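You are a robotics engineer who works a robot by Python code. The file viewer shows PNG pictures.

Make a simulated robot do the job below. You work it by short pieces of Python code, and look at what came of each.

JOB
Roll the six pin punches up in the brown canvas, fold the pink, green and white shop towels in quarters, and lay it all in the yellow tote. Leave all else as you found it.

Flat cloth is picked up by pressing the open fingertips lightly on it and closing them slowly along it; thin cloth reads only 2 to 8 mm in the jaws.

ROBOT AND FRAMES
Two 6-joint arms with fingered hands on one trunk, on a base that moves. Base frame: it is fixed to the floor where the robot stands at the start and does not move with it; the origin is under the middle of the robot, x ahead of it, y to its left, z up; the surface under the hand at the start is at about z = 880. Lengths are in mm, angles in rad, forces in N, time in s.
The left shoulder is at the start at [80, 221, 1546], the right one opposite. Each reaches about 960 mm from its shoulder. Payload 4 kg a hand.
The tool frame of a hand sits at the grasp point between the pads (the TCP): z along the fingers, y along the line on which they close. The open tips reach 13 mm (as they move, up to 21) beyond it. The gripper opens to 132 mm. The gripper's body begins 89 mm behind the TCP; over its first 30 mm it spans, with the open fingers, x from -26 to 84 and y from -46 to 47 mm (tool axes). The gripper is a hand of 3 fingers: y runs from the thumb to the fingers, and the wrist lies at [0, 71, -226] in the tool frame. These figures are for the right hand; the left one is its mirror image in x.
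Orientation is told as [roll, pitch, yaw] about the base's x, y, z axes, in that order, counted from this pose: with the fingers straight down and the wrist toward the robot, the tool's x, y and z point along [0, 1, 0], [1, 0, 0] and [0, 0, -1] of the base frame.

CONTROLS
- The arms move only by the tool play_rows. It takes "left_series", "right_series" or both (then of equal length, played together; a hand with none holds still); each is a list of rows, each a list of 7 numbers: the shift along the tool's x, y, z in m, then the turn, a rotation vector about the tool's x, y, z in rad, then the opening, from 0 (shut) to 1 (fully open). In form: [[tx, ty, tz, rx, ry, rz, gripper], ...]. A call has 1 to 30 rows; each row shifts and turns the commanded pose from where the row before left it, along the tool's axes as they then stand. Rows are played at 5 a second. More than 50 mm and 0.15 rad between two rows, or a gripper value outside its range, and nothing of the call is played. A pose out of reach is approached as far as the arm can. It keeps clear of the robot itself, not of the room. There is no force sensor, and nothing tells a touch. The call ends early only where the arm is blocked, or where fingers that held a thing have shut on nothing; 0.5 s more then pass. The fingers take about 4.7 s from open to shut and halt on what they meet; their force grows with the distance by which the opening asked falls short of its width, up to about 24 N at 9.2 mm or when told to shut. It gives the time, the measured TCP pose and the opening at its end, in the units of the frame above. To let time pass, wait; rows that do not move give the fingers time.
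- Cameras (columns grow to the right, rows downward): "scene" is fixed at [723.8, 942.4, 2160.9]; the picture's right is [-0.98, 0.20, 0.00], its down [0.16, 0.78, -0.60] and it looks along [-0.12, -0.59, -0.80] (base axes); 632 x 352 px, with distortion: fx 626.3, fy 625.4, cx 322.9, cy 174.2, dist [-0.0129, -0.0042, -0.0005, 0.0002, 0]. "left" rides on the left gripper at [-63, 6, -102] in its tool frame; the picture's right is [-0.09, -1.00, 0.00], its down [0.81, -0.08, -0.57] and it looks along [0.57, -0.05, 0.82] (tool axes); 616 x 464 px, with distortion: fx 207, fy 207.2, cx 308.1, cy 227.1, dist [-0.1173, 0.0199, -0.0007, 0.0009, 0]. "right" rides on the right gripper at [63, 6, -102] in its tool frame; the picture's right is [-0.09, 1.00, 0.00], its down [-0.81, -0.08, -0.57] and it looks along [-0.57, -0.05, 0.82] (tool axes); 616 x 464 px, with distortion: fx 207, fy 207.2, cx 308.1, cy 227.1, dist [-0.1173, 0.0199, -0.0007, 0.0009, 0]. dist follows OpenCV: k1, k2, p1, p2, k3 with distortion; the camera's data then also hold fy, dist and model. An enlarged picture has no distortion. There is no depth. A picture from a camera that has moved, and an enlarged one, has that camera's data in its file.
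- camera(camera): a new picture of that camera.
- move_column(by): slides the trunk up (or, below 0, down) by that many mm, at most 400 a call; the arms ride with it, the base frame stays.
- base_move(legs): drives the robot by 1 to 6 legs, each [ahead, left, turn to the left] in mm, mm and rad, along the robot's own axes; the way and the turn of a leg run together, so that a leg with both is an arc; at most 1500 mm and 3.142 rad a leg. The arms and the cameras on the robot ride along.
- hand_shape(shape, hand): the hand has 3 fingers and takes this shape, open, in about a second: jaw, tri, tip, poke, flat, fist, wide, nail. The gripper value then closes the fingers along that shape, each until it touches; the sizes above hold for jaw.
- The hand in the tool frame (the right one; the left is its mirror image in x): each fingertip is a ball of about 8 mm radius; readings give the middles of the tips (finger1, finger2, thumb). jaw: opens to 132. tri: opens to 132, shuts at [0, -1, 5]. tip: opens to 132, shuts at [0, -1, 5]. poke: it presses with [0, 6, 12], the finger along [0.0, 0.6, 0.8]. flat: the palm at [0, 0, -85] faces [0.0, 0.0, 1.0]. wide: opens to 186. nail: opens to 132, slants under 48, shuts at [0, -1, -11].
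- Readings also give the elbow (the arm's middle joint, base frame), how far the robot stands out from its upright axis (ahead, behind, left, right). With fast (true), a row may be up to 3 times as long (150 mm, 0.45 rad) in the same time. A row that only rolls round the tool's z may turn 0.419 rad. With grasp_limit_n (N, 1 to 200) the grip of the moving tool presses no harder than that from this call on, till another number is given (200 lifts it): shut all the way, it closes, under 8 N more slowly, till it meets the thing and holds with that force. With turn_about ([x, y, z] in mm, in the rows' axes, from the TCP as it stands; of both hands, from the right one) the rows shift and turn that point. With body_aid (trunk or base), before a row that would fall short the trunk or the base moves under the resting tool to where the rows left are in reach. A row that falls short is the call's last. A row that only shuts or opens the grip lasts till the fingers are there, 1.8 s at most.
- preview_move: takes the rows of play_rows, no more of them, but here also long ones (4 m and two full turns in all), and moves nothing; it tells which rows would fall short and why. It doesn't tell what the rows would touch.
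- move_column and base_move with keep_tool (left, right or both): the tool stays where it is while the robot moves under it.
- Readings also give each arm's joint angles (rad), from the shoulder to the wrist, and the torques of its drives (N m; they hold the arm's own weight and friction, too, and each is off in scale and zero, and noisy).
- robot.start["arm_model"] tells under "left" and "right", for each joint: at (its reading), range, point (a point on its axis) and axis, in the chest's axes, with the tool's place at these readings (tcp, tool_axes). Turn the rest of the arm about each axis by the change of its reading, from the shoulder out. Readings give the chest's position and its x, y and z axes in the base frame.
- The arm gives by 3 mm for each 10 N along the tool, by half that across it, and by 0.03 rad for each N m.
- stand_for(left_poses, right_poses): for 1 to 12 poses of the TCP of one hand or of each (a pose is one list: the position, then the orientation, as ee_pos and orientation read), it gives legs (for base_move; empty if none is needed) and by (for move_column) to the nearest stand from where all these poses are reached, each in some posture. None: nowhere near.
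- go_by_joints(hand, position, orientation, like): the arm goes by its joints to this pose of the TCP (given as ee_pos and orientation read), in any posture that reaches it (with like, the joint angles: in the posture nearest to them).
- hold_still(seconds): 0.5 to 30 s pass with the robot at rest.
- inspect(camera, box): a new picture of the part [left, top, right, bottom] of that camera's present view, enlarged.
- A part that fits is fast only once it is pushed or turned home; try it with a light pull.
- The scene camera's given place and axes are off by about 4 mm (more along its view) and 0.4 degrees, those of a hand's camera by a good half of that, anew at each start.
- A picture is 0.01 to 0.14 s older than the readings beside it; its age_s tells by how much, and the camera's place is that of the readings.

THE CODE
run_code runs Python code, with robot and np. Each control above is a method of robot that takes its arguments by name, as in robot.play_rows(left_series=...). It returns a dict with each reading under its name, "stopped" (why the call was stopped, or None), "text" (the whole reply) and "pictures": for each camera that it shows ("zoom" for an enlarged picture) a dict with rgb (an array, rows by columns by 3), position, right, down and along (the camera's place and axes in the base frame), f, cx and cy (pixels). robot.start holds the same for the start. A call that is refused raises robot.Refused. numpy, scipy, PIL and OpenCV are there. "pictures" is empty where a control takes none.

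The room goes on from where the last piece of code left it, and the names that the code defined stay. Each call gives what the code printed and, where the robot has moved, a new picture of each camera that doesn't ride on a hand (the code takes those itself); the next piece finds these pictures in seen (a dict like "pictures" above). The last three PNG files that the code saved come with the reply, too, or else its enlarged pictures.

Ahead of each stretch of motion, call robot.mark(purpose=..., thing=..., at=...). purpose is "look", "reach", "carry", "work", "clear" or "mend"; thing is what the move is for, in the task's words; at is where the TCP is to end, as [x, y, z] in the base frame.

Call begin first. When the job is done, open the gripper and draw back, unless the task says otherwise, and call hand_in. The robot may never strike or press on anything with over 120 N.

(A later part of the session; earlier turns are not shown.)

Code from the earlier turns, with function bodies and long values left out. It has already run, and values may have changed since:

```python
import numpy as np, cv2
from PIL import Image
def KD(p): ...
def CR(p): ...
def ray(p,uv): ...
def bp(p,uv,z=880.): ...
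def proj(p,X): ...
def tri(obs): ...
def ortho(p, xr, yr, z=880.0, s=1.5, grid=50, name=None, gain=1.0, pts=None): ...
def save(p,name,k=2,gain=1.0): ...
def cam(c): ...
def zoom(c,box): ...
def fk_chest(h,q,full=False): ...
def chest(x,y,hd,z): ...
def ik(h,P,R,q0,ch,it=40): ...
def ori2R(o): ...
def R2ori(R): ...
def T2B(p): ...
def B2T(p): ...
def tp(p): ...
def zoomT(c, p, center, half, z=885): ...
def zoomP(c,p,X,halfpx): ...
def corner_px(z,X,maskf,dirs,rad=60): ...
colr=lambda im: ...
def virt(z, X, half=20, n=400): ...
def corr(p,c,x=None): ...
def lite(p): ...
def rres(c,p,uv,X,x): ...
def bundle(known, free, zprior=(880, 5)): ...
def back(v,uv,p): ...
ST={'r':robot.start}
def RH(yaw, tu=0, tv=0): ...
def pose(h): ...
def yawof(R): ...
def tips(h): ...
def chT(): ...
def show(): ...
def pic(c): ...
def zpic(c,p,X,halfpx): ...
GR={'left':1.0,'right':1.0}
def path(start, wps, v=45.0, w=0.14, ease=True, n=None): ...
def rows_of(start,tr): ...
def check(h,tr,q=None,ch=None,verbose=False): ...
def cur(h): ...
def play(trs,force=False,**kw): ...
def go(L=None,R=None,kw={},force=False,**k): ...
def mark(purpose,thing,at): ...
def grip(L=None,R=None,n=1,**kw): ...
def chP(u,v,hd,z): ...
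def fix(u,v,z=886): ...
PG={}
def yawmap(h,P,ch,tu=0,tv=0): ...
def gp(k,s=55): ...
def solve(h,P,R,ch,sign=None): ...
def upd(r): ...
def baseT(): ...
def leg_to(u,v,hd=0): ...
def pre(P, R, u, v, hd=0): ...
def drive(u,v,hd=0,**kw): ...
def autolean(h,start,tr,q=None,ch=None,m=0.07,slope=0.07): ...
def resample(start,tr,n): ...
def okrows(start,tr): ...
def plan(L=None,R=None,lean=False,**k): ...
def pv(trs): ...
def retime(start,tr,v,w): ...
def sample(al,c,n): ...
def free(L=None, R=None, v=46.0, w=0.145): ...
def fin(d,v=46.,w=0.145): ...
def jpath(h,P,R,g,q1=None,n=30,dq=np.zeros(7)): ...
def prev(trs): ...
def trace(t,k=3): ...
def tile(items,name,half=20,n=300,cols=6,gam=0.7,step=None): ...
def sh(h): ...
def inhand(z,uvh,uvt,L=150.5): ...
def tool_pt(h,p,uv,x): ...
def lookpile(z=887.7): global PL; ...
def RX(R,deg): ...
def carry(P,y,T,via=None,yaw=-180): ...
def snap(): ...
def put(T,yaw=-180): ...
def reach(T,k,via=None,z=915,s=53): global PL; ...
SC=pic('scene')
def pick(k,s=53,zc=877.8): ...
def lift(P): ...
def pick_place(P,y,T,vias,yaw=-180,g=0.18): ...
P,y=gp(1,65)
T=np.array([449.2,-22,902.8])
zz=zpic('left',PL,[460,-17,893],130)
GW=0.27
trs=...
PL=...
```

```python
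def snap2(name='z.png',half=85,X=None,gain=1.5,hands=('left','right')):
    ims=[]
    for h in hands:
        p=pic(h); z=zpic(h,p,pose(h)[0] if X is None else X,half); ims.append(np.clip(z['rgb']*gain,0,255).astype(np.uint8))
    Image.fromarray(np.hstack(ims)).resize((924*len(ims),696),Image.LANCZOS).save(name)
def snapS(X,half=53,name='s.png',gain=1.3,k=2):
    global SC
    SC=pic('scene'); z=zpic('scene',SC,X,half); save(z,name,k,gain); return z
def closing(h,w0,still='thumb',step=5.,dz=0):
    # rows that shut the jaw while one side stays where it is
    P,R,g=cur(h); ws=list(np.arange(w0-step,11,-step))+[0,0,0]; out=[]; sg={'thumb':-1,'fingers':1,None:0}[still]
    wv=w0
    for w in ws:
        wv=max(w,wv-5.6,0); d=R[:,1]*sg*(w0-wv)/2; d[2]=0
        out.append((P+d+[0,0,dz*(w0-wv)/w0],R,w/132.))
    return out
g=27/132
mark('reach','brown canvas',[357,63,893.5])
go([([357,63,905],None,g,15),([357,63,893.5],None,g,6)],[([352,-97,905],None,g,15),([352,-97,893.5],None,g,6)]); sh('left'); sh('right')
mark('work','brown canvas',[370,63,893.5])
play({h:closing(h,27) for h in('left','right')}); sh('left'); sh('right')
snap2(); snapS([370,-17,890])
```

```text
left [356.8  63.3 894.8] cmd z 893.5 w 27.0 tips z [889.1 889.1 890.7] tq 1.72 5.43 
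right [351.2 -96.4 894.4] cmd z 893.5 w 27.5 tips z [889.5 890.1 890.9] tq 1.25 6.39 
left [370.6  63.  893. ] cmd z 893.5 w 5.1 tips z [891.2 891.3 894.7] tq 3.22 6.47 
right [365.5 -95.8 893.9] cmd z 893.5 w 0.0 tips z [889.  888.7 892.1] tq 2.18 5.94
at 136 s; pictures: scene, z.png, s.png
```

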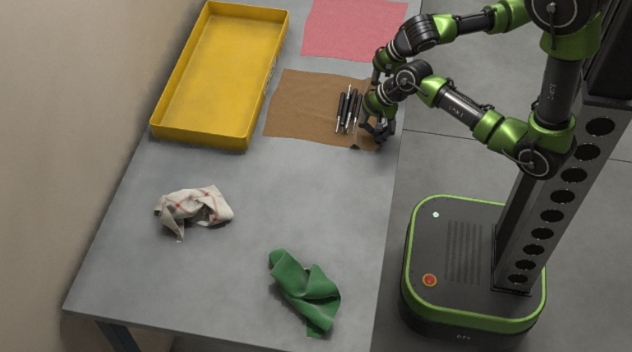

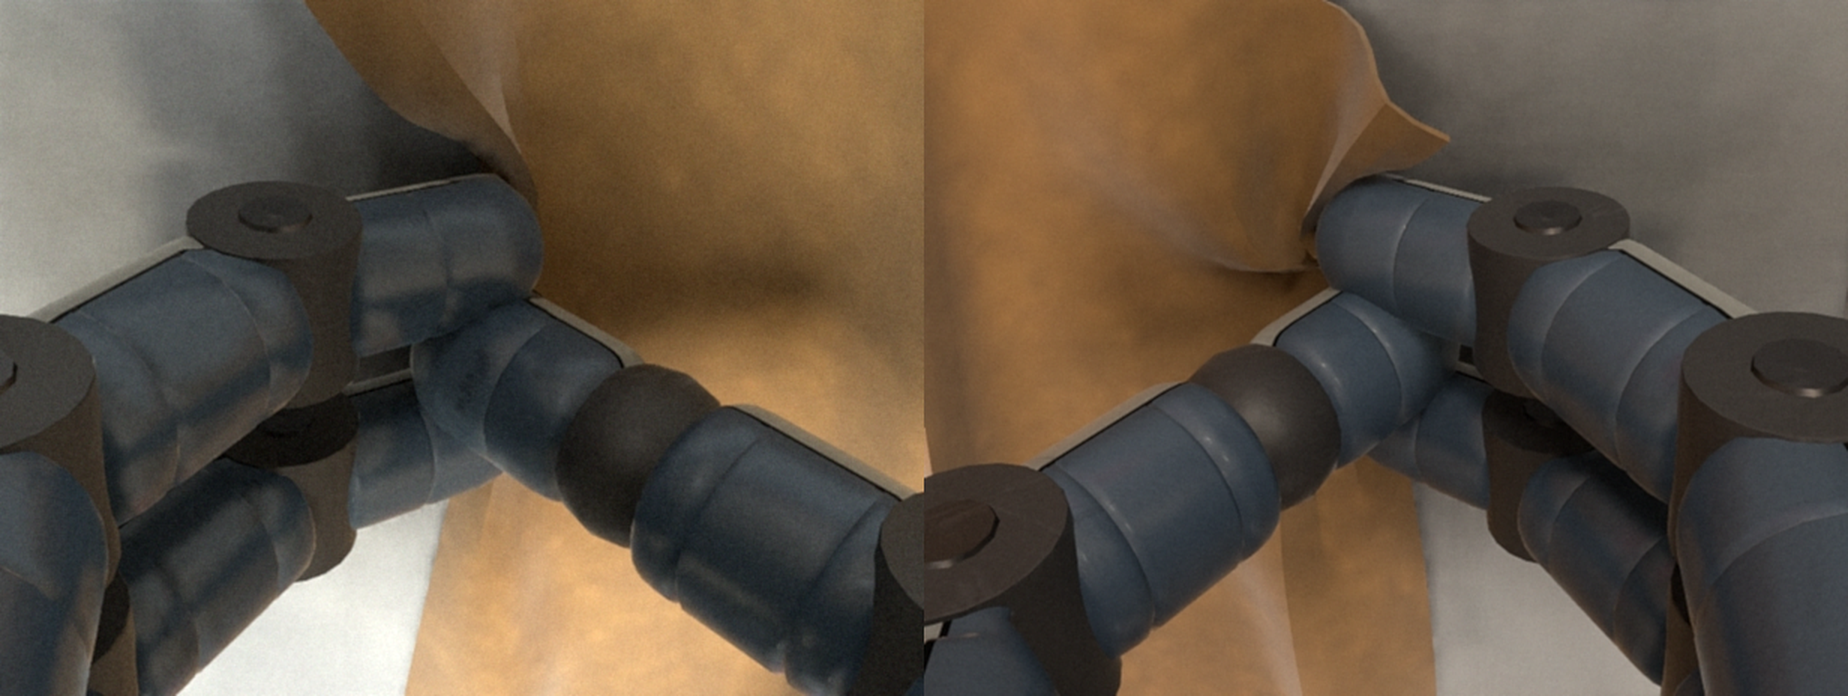

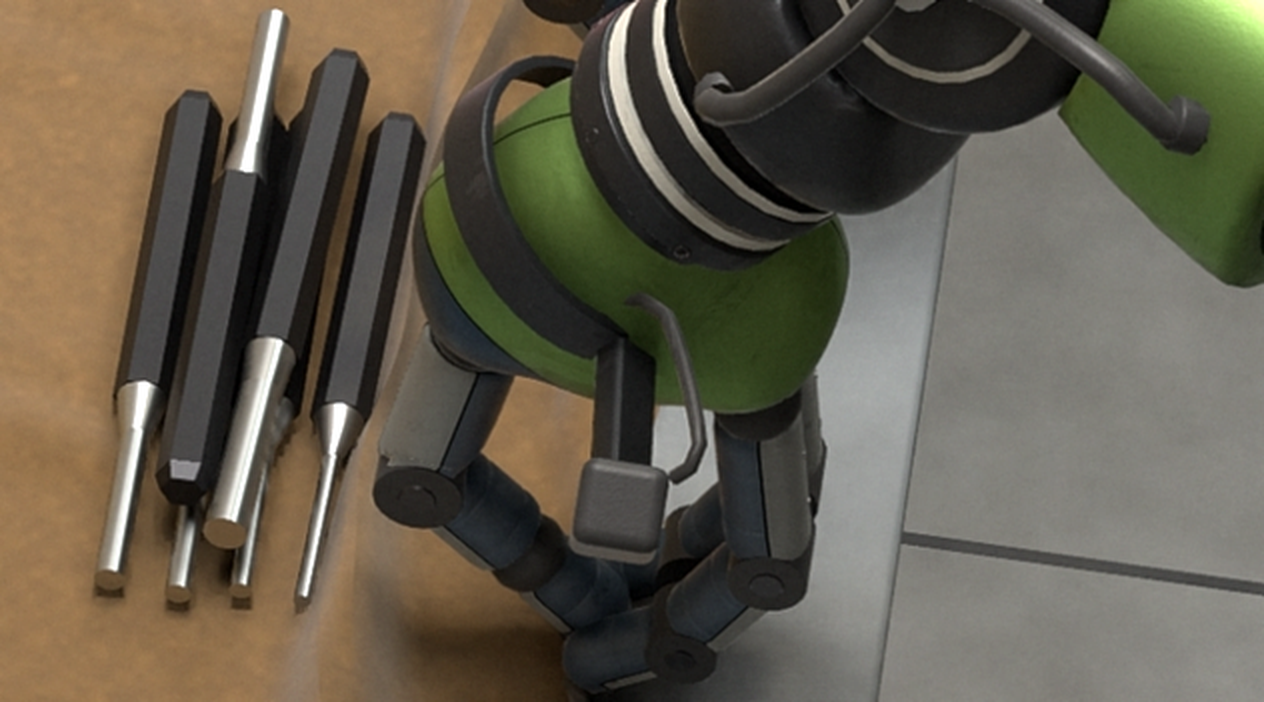

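```python
print(ST['r']['left_fingertips'],ST['r']['right_fingertips'])
snap2('z.png',half=200,gain=1.3); snapS([370,60,885],name='s.png',gain=1.6)
```

```text
[[-11.7, 3.1, 1.8], [12.3, 1.7, 1.7], [-0.1, -0.7, -1.7]] [[12.3, 1.1, 4.9], [-12.3, 2.3, 5.2], [0.7, -0.3, 1.8]]
at 136 s; pictures: z.png, s.png
```

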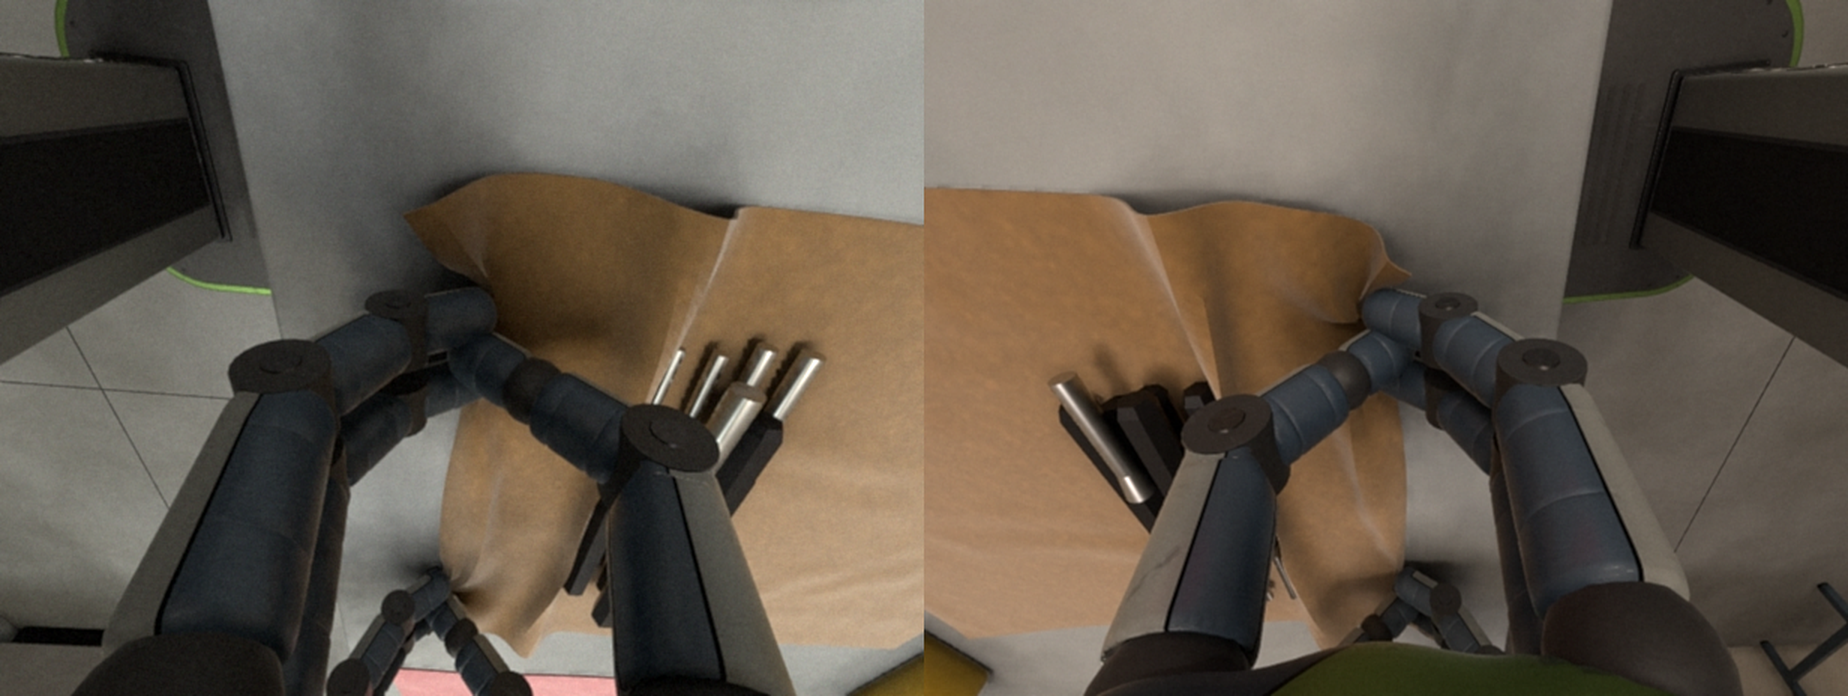

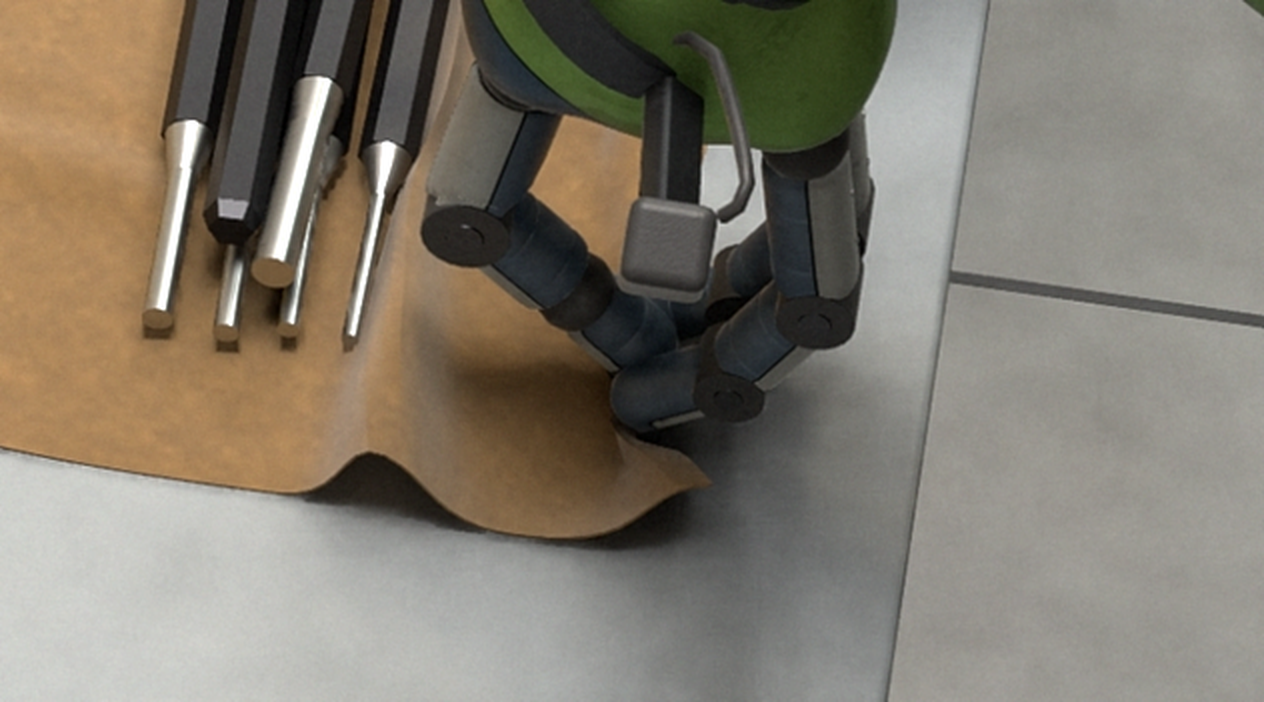

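```python
mark('mend','brown canvas',[388,63,892])
g=26/132; trs={}
wp={}
for h,uf,v,y in(('left',367,63,-180),('right',362.5,-97,180)):
    R=RX(RH(y),-3.5); u=uf+21
    wp[h]=[([cur(h)[0][0]+1,v,899],None,0.06,-1),([u-6,v,906],R,g,-3),([u,v,902],R,g,-1),([u,v,892.3],R,g,6)]
go(wp['left'],wp['right']); sh('left'); sh('right'); snap2('z0.png',half=120)
mark('work','brown canvas',[375,63,892])
play({h:closing(h,26,'fingers',step=4.5) for h in('left','right')}); sh('left'); sh('right'); print(ST['r']['left_fingertips'],ST['r']['right_fingertips'])
snap2(half=120); snapS([370,60,885],gain=1.6)
```

```text
left [389.7  62.5 895.4] cmd z 892.3 w 26.7 tips z [891.5 891.2 890.5] tq 0.76 3.6 
right [384.9 -96.1 895.3] cmd z 892.3 w 24.8 tips z [889.8 889.9 890.8] tq 1.37 5.71 
left [377.4  61.7 895. ] cmd z 892.3 w 0.0 tips z [890.7 888.8 891.1] tq 1.43 3.82 
right [372.2 -95.9 895.9] cmd z 892.3 w 0.0 tips z [890.6 890.4 889.9] tq 0.18 4.39 
[[-12.2, 3.6, 4.4], [12.7, 2.5, 6.4], [0.3, -2.8, 3.8]] [[11.7, 4.5, 5.5], [-11.7, 4.4, 5.8], [-0.8, -5.1, 5.7]]
at 140 s; pictures: scene, z0.png, z.png, s.png
```

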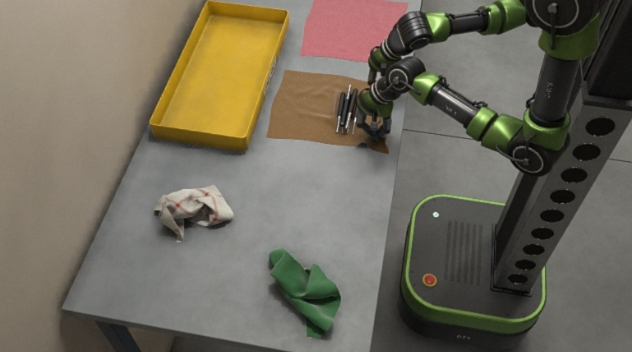

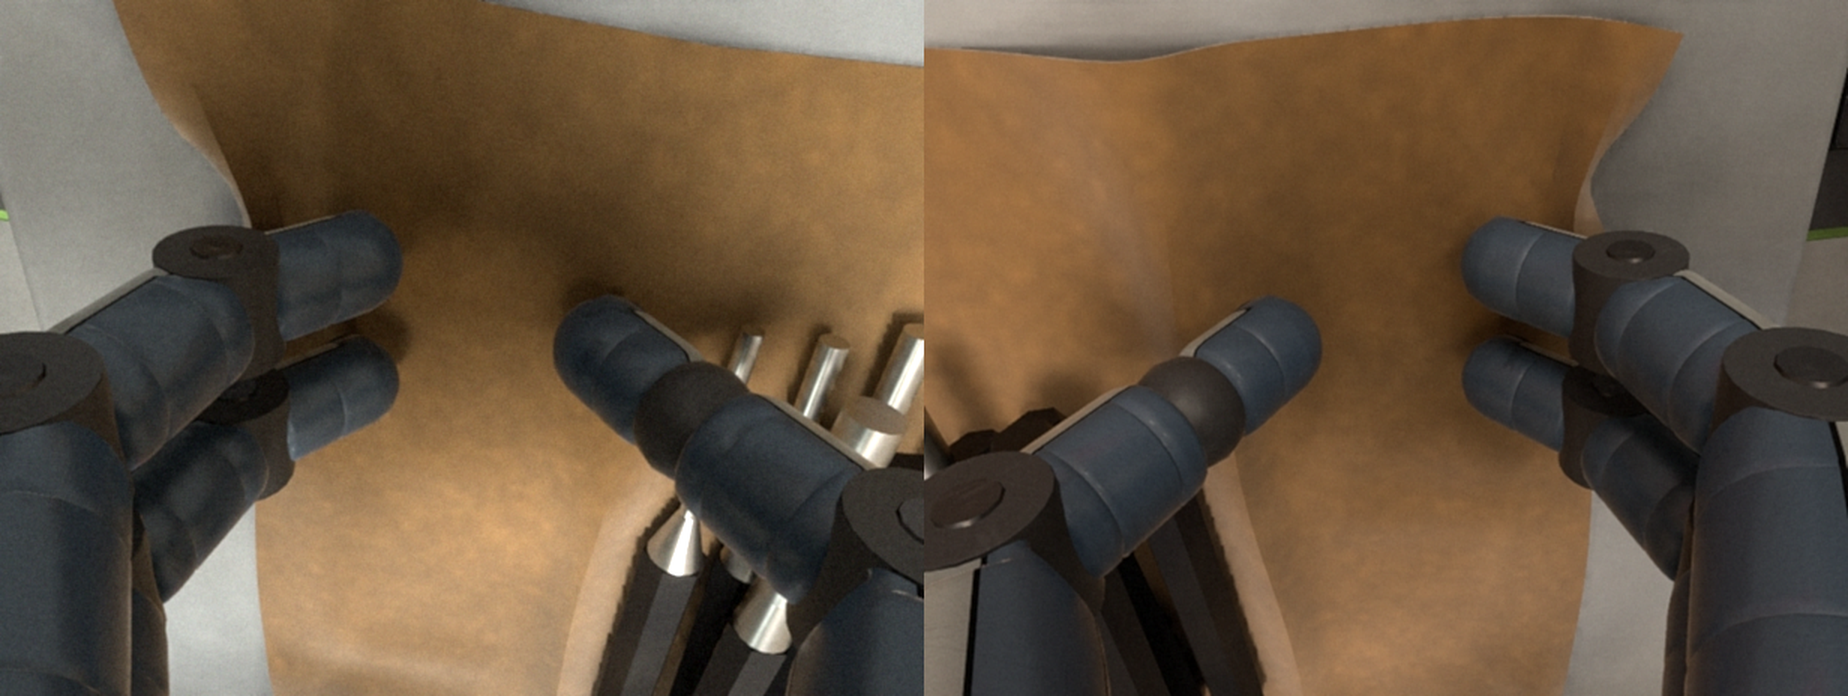

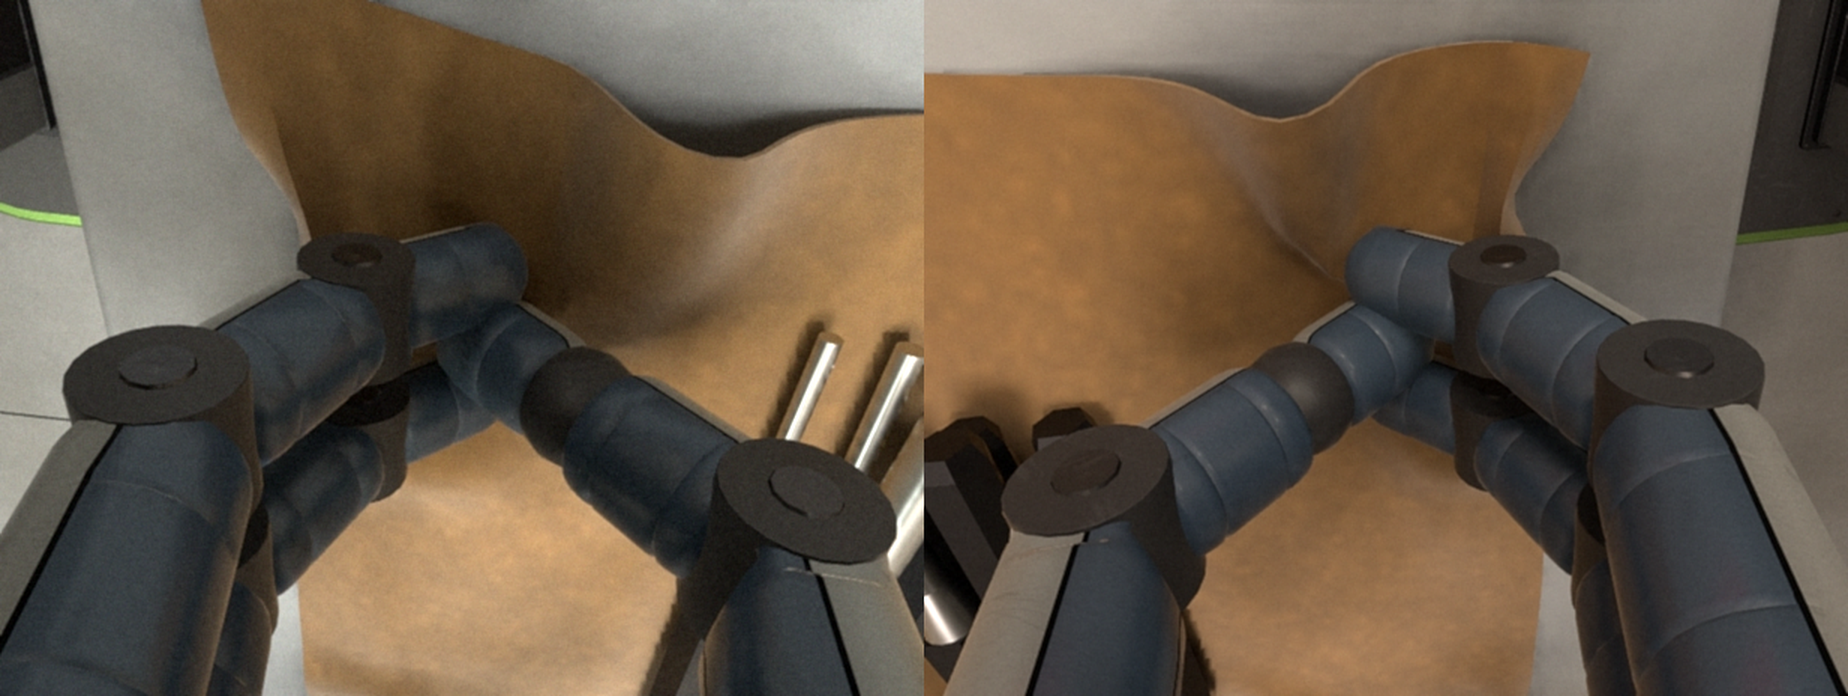

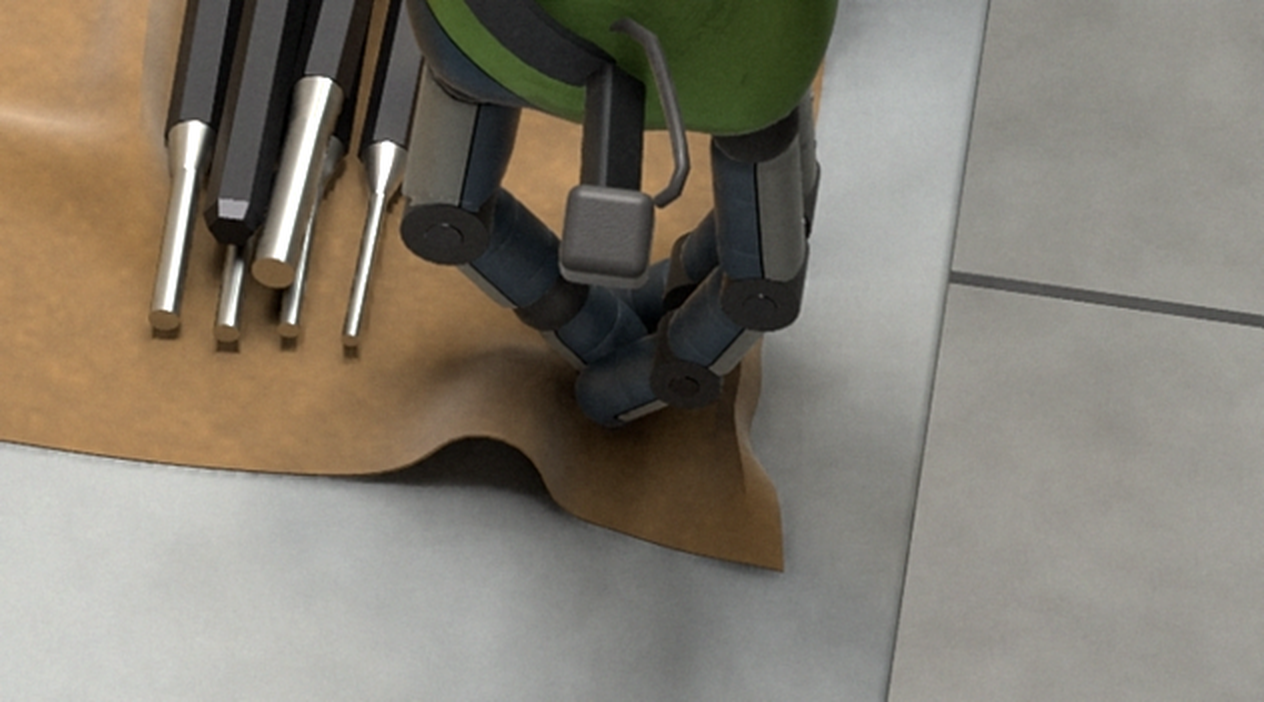

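```python
def thumb_at(X,R,w): return np.array(X,float)-R@[0,-(w/2+8.7),4.2]
def fing_at(X,R,w): return np.array(X,float)-R@[0,(w/2+8.3),5.0]
VS={'left':68,'right':-103}; YW={'left':-180,'right':180}
w=84; g=w/132; wp={}
for h in VS:
    R=RH(YW[h],28); P=cur(h)[0]
    wp[h]=[([P[0],P[1],903],None,0.1,10),(thumb_at([385,VS[h],935],RH(YW[h],14),60),RH(YW[h],14),0.45,-4),(thumb_at([381,VS[h],912],R,w),R,g,-4),(thumb_at([380,VS[h],900],R,w),R,g,-1.5)]
    print(wp[h][-1][0]+R@[0,w/2+8.3,5])
trs=plan(wp['left'],wp['right'])
for h in trs:
    print(check(h,trs[h]))
    print([tuple((P+R@[0,gg*66+8.3,5])[[0,2]].round().astype(int).tolist()) for P,R,gg in trs[h]])
print(prev(trs))
```

```text
[291.19787037  68.         851.87701408]
[ 291.19787037 -103.          851.87701408]
{'err': np.float64(0.0), 'jump': np.float64(0.16), 'margin': np.float64(0.41), 'q': array([-0.92, -0.53,  0.  ,  1.88, -1.25, -0.89, -1.59])}
[(361, 898), (352, 905), (340, 912), (326, 916), (313, 917), (306, 911), (301, 900), (297, 885), (293, 870), (292, 859), (291, 852)]
{'err': np.float64(0.0), 'jump': np.float64(0.15), 'margin': np.float64(0.43), 'q': array([-0.93, -0.52,  0.  ,  1.87, -1.25, -0.89, -1.6 ])}
[(356, 898), (348, 905), (337, 912), (324, 916), (313, 917), (307, 911), (301, 900), (297, 885), (293, 870), (292, 859), (291, 852)]
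True
at 140 s; pictures: scene
```

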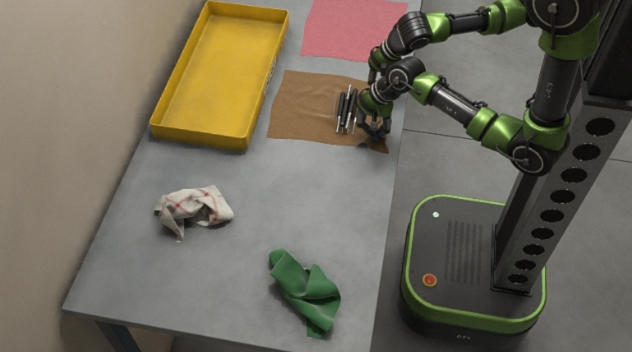

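```python
wp={}
for h in VS:
    R=RH(YW[h],28); P=cur(h)[0]
    wp[h]=[([P[0],P[1],904],None,0.12,-2),(thumb_at([385,VS[h],930],RH(YW[h],8),60),RH(YW[h],8),0.5,-8),(thumb_at([377,VS[h],918],R,w),R,g,-5),(thumb_at([376,VS[h],899],R,w),R,g,-2)]
mark('reach','brown canvas',wp['left'][-1][0])
go(wp['left'],wp['right']); sh('left'); sh('right'); print(tips('left').round(1),tips('right').round(1))
snap2(half=200,gain=1.3)
```

```text
left [329.9  67.8 878.3] cmd z 878.9 w 84.0 tips z [850.6 850.3 899.1] tq -1.56 6.53 
right [ 330.2 -102.3  878.5] cmd z 878.9 w 84.5 tips z [850.7 850.1 898.7] tq -2.0 6.78 
[[289.1  80.  850.6]
 [289.6  55.8 850.3]
 [376.8  67.5 899.1]] [[ 289.8 -115.   850.7]
 [ 290.   -90.8  850.1]
 [ 377.3 -103.3  898.7]]
at 145 s; pictures: scene, z.png
```

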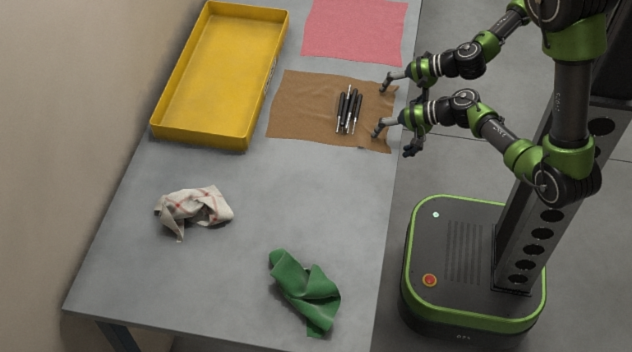

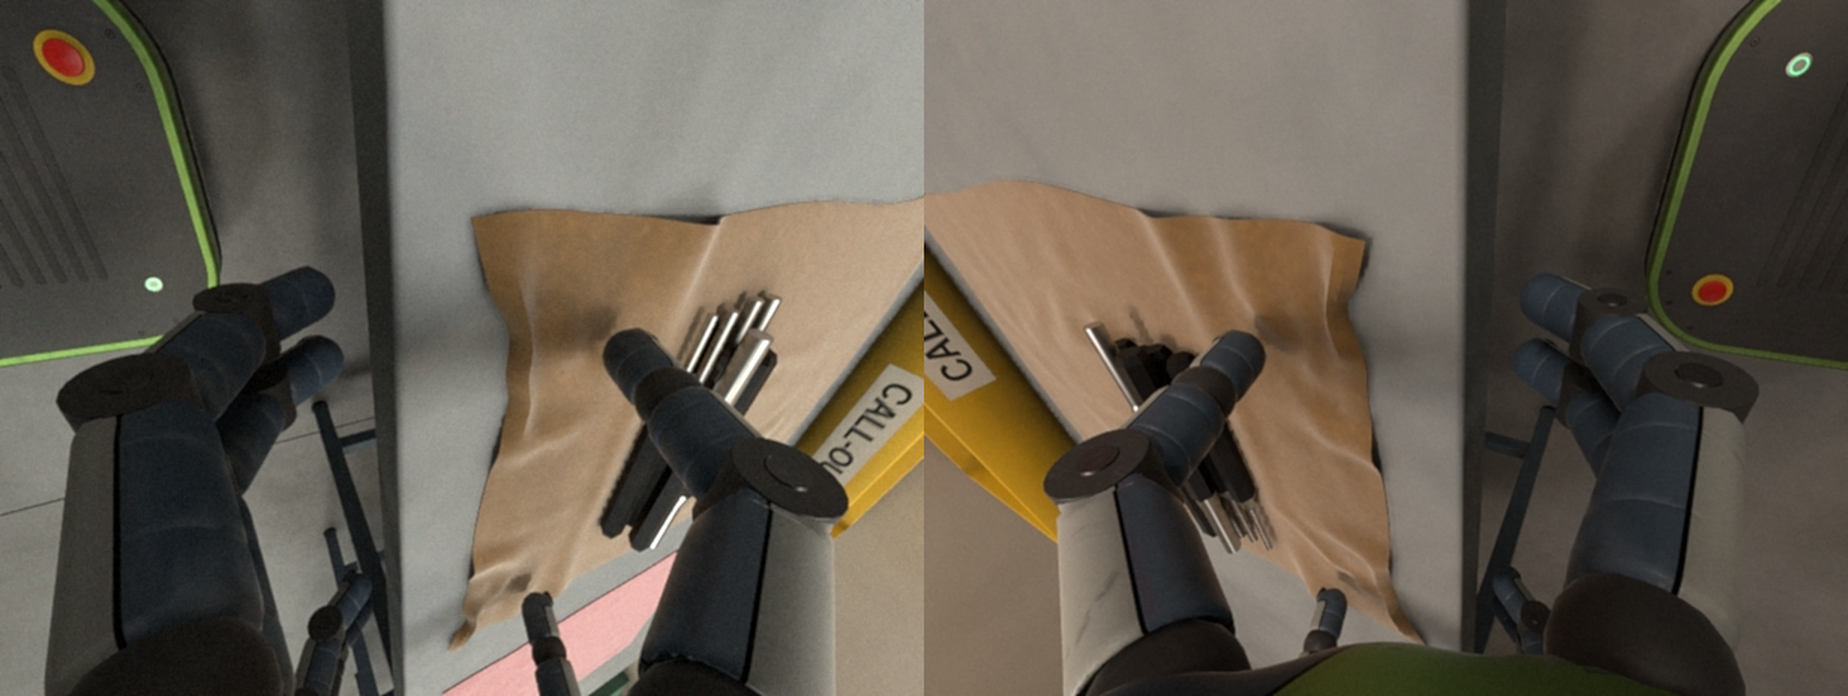

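```python
R={h:RH(YW[h],28) for h in VS}
mark('work','brown canvas',thumb_at([326,68,887.5],R['left'],w))
go(*[[(thumb_at([376,VS[h],887.7],R[h],w),R[h],g,6)] for h in VS]); sh('left'); sh('right')
go(*[[(thumb_at([326,VS[h],887.7],R[h],w),R[h],g,7)] for h in VS]); sh('left'); sh('right'); print(tips('left').round(1),tips('right').round(1))
snap2(half=200,gain=1.3); SC=pic('scene'); z=zpic('scene',SC,[450,-17,885],105); ortho(z,(240,720),(-230,200),z=882,s=2,name='o.png')
```

```text
left [329.   67.6 868.1] cmd z 867.6 w 84.6 tips z [840.3 840.  889.9] tq -1.85 5.02 
right [ 329.5 -102.6  868. ] cmd z 867.6 w 85.1 tips z [840.1 839.4 889.5] tq -1.26 5.46 
left [280.7  68.3 867.7] cmd z 867.6 w 83.2 tips z [839.8 839.5 888.2] tq -4.58 4.44 
right [ 280.6 -103.1  867.6] cmd z 867.6 w 84.6 tips z [839.6 839.1 889.1] tq -4.61 5.8 
[[240.1  80.5 839.8]
 [240.5  56.3 839.5]
 [328.1  68.3 888.2]] [[ 240.3 -115.8  839.6]
 [ 240.5  -91.6  839.1]
 [ 328.9 -103.4  889.1]]
at 148 s; pictures: scene, z.png, o.png
```

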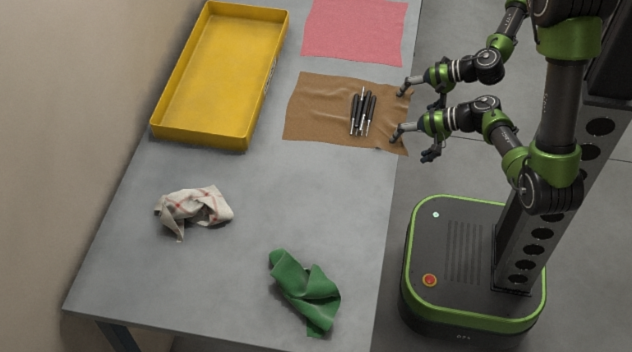

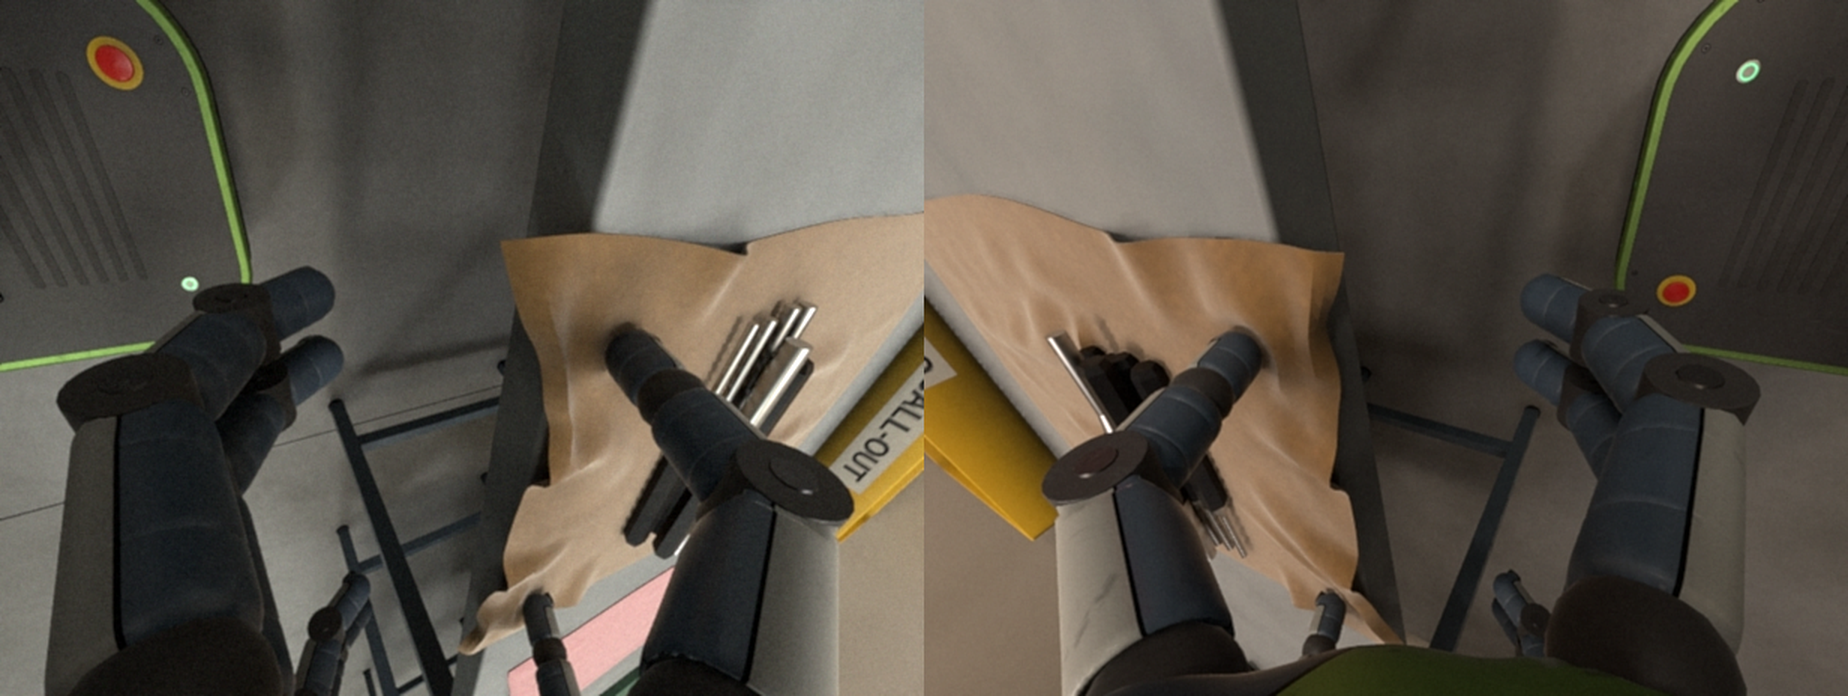

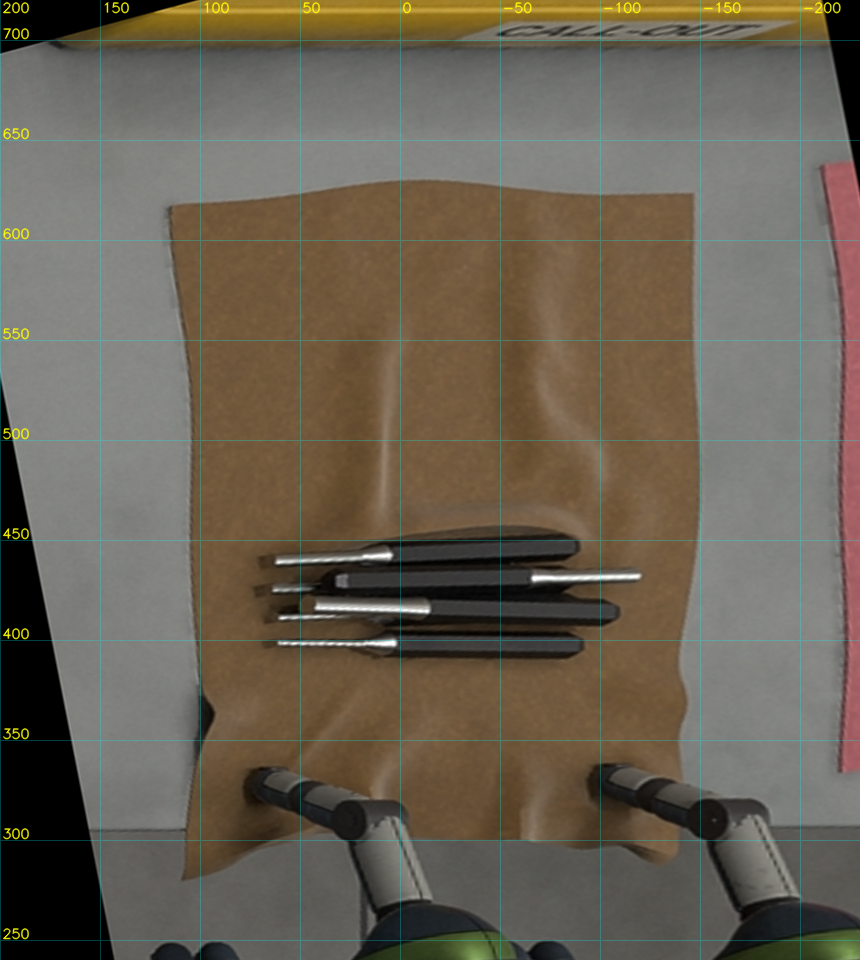

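```python
go(*[[(thumb_at([316.5,VS[h],887.7],R[h],w),R[h],g,6)] for h in VS])
mark('reach','brown canvas',[304,68,889])
def W(h,F,lean,w,dt): 
    Rr=RH(YW[h],lean); return (fing_at([F[0],VS[h],F[1]],Rr,w),Rr,w/132,-dt)
wp={h:[(thumb_at([317,VS[h],896],R[h],w),R[h],g,-1),W(h,(254,850),33,66,4),W(h,(278,857),37,45,4),W(h,(294,867),34,32,3)] for h in VS}
trs=plan(wp['left'],wp['right'])
print([tuple((P+Rr@[0,-gg*66-8.7,4.2])[[0,2]].round().astype(int).tolist()) for P,Rr,gg in trs['left']])
play(trs); print(tips('left').round(1),tips('right').round(1))
snap2(half=130,gain=1.3)
```

```text
[(317, 896), (317, 896), (319, 896), (321, 896), (323, 896), (324, 895), (325, 895), (326, 895), (327, 895), (329, 895), (332, 895), (334, 895)]
[[295.3  79.5 866.5]
 [295.   55.4 867.5]
 [334.2  66.6 894.3]] [[ 296.  -114.4  866.3]
 [ 295.9  -90.6  867.1]
 [ 334.6 -103.2  894.4]]
at 152 s; pictures: scene, z.png
```

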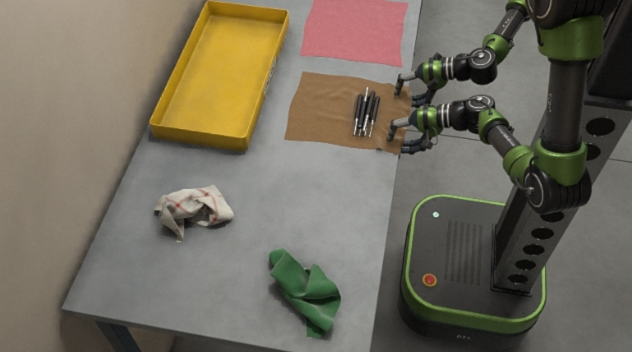

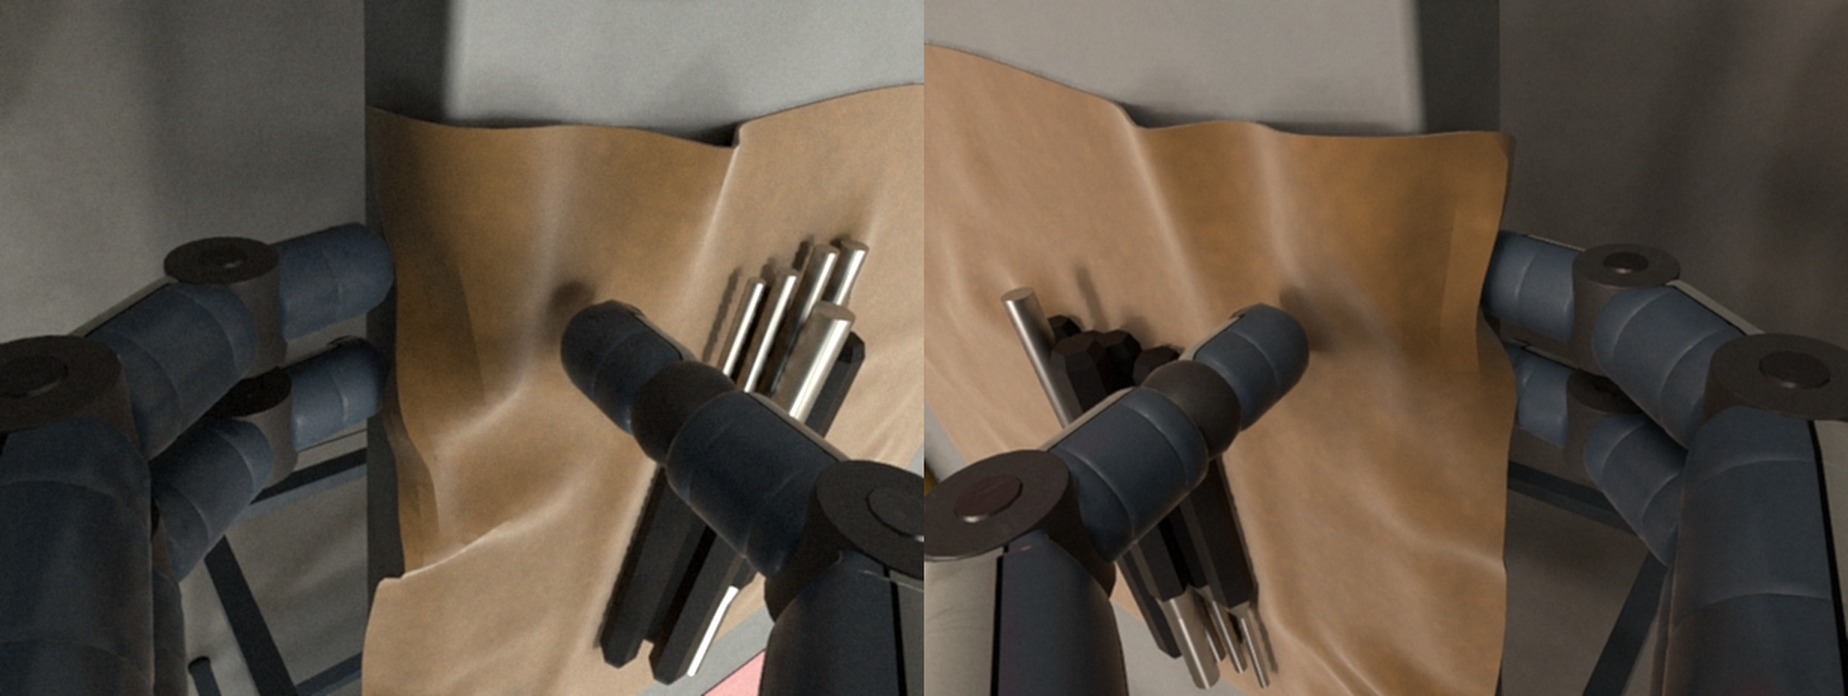

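```python
z=snapS([305,-17,880],half=53,gain=1.6,k=2.5)
ortho(z,(250,400),(-170,150),z=876,s=5,grid=20,name='o.png',gain=1.5)
PL=pic('left');PR=pic('right')
for h,p,v in(('left',PL,68),('right',PR,-103)):
    zz=zpic(h,p,[300,v,876],110); ortho(zz,(260,350),(v-60,v+60),z=876,s=6,grid=10,name=h+'.png',gain=1.5); print(p['position'].round(0))
Image.fromarray(np.hstack([np.array(Image.open(f)) for f in('left.png','right.png')])).save('oo.png')
Image.open('s.png').save('s.png'); Image.open('o.png').save('o.png')
```

```text
[253. 134. 966.]
[ 246. -171.  970.]
at 152 s; pictures: oo.png, s.png, o.png
```

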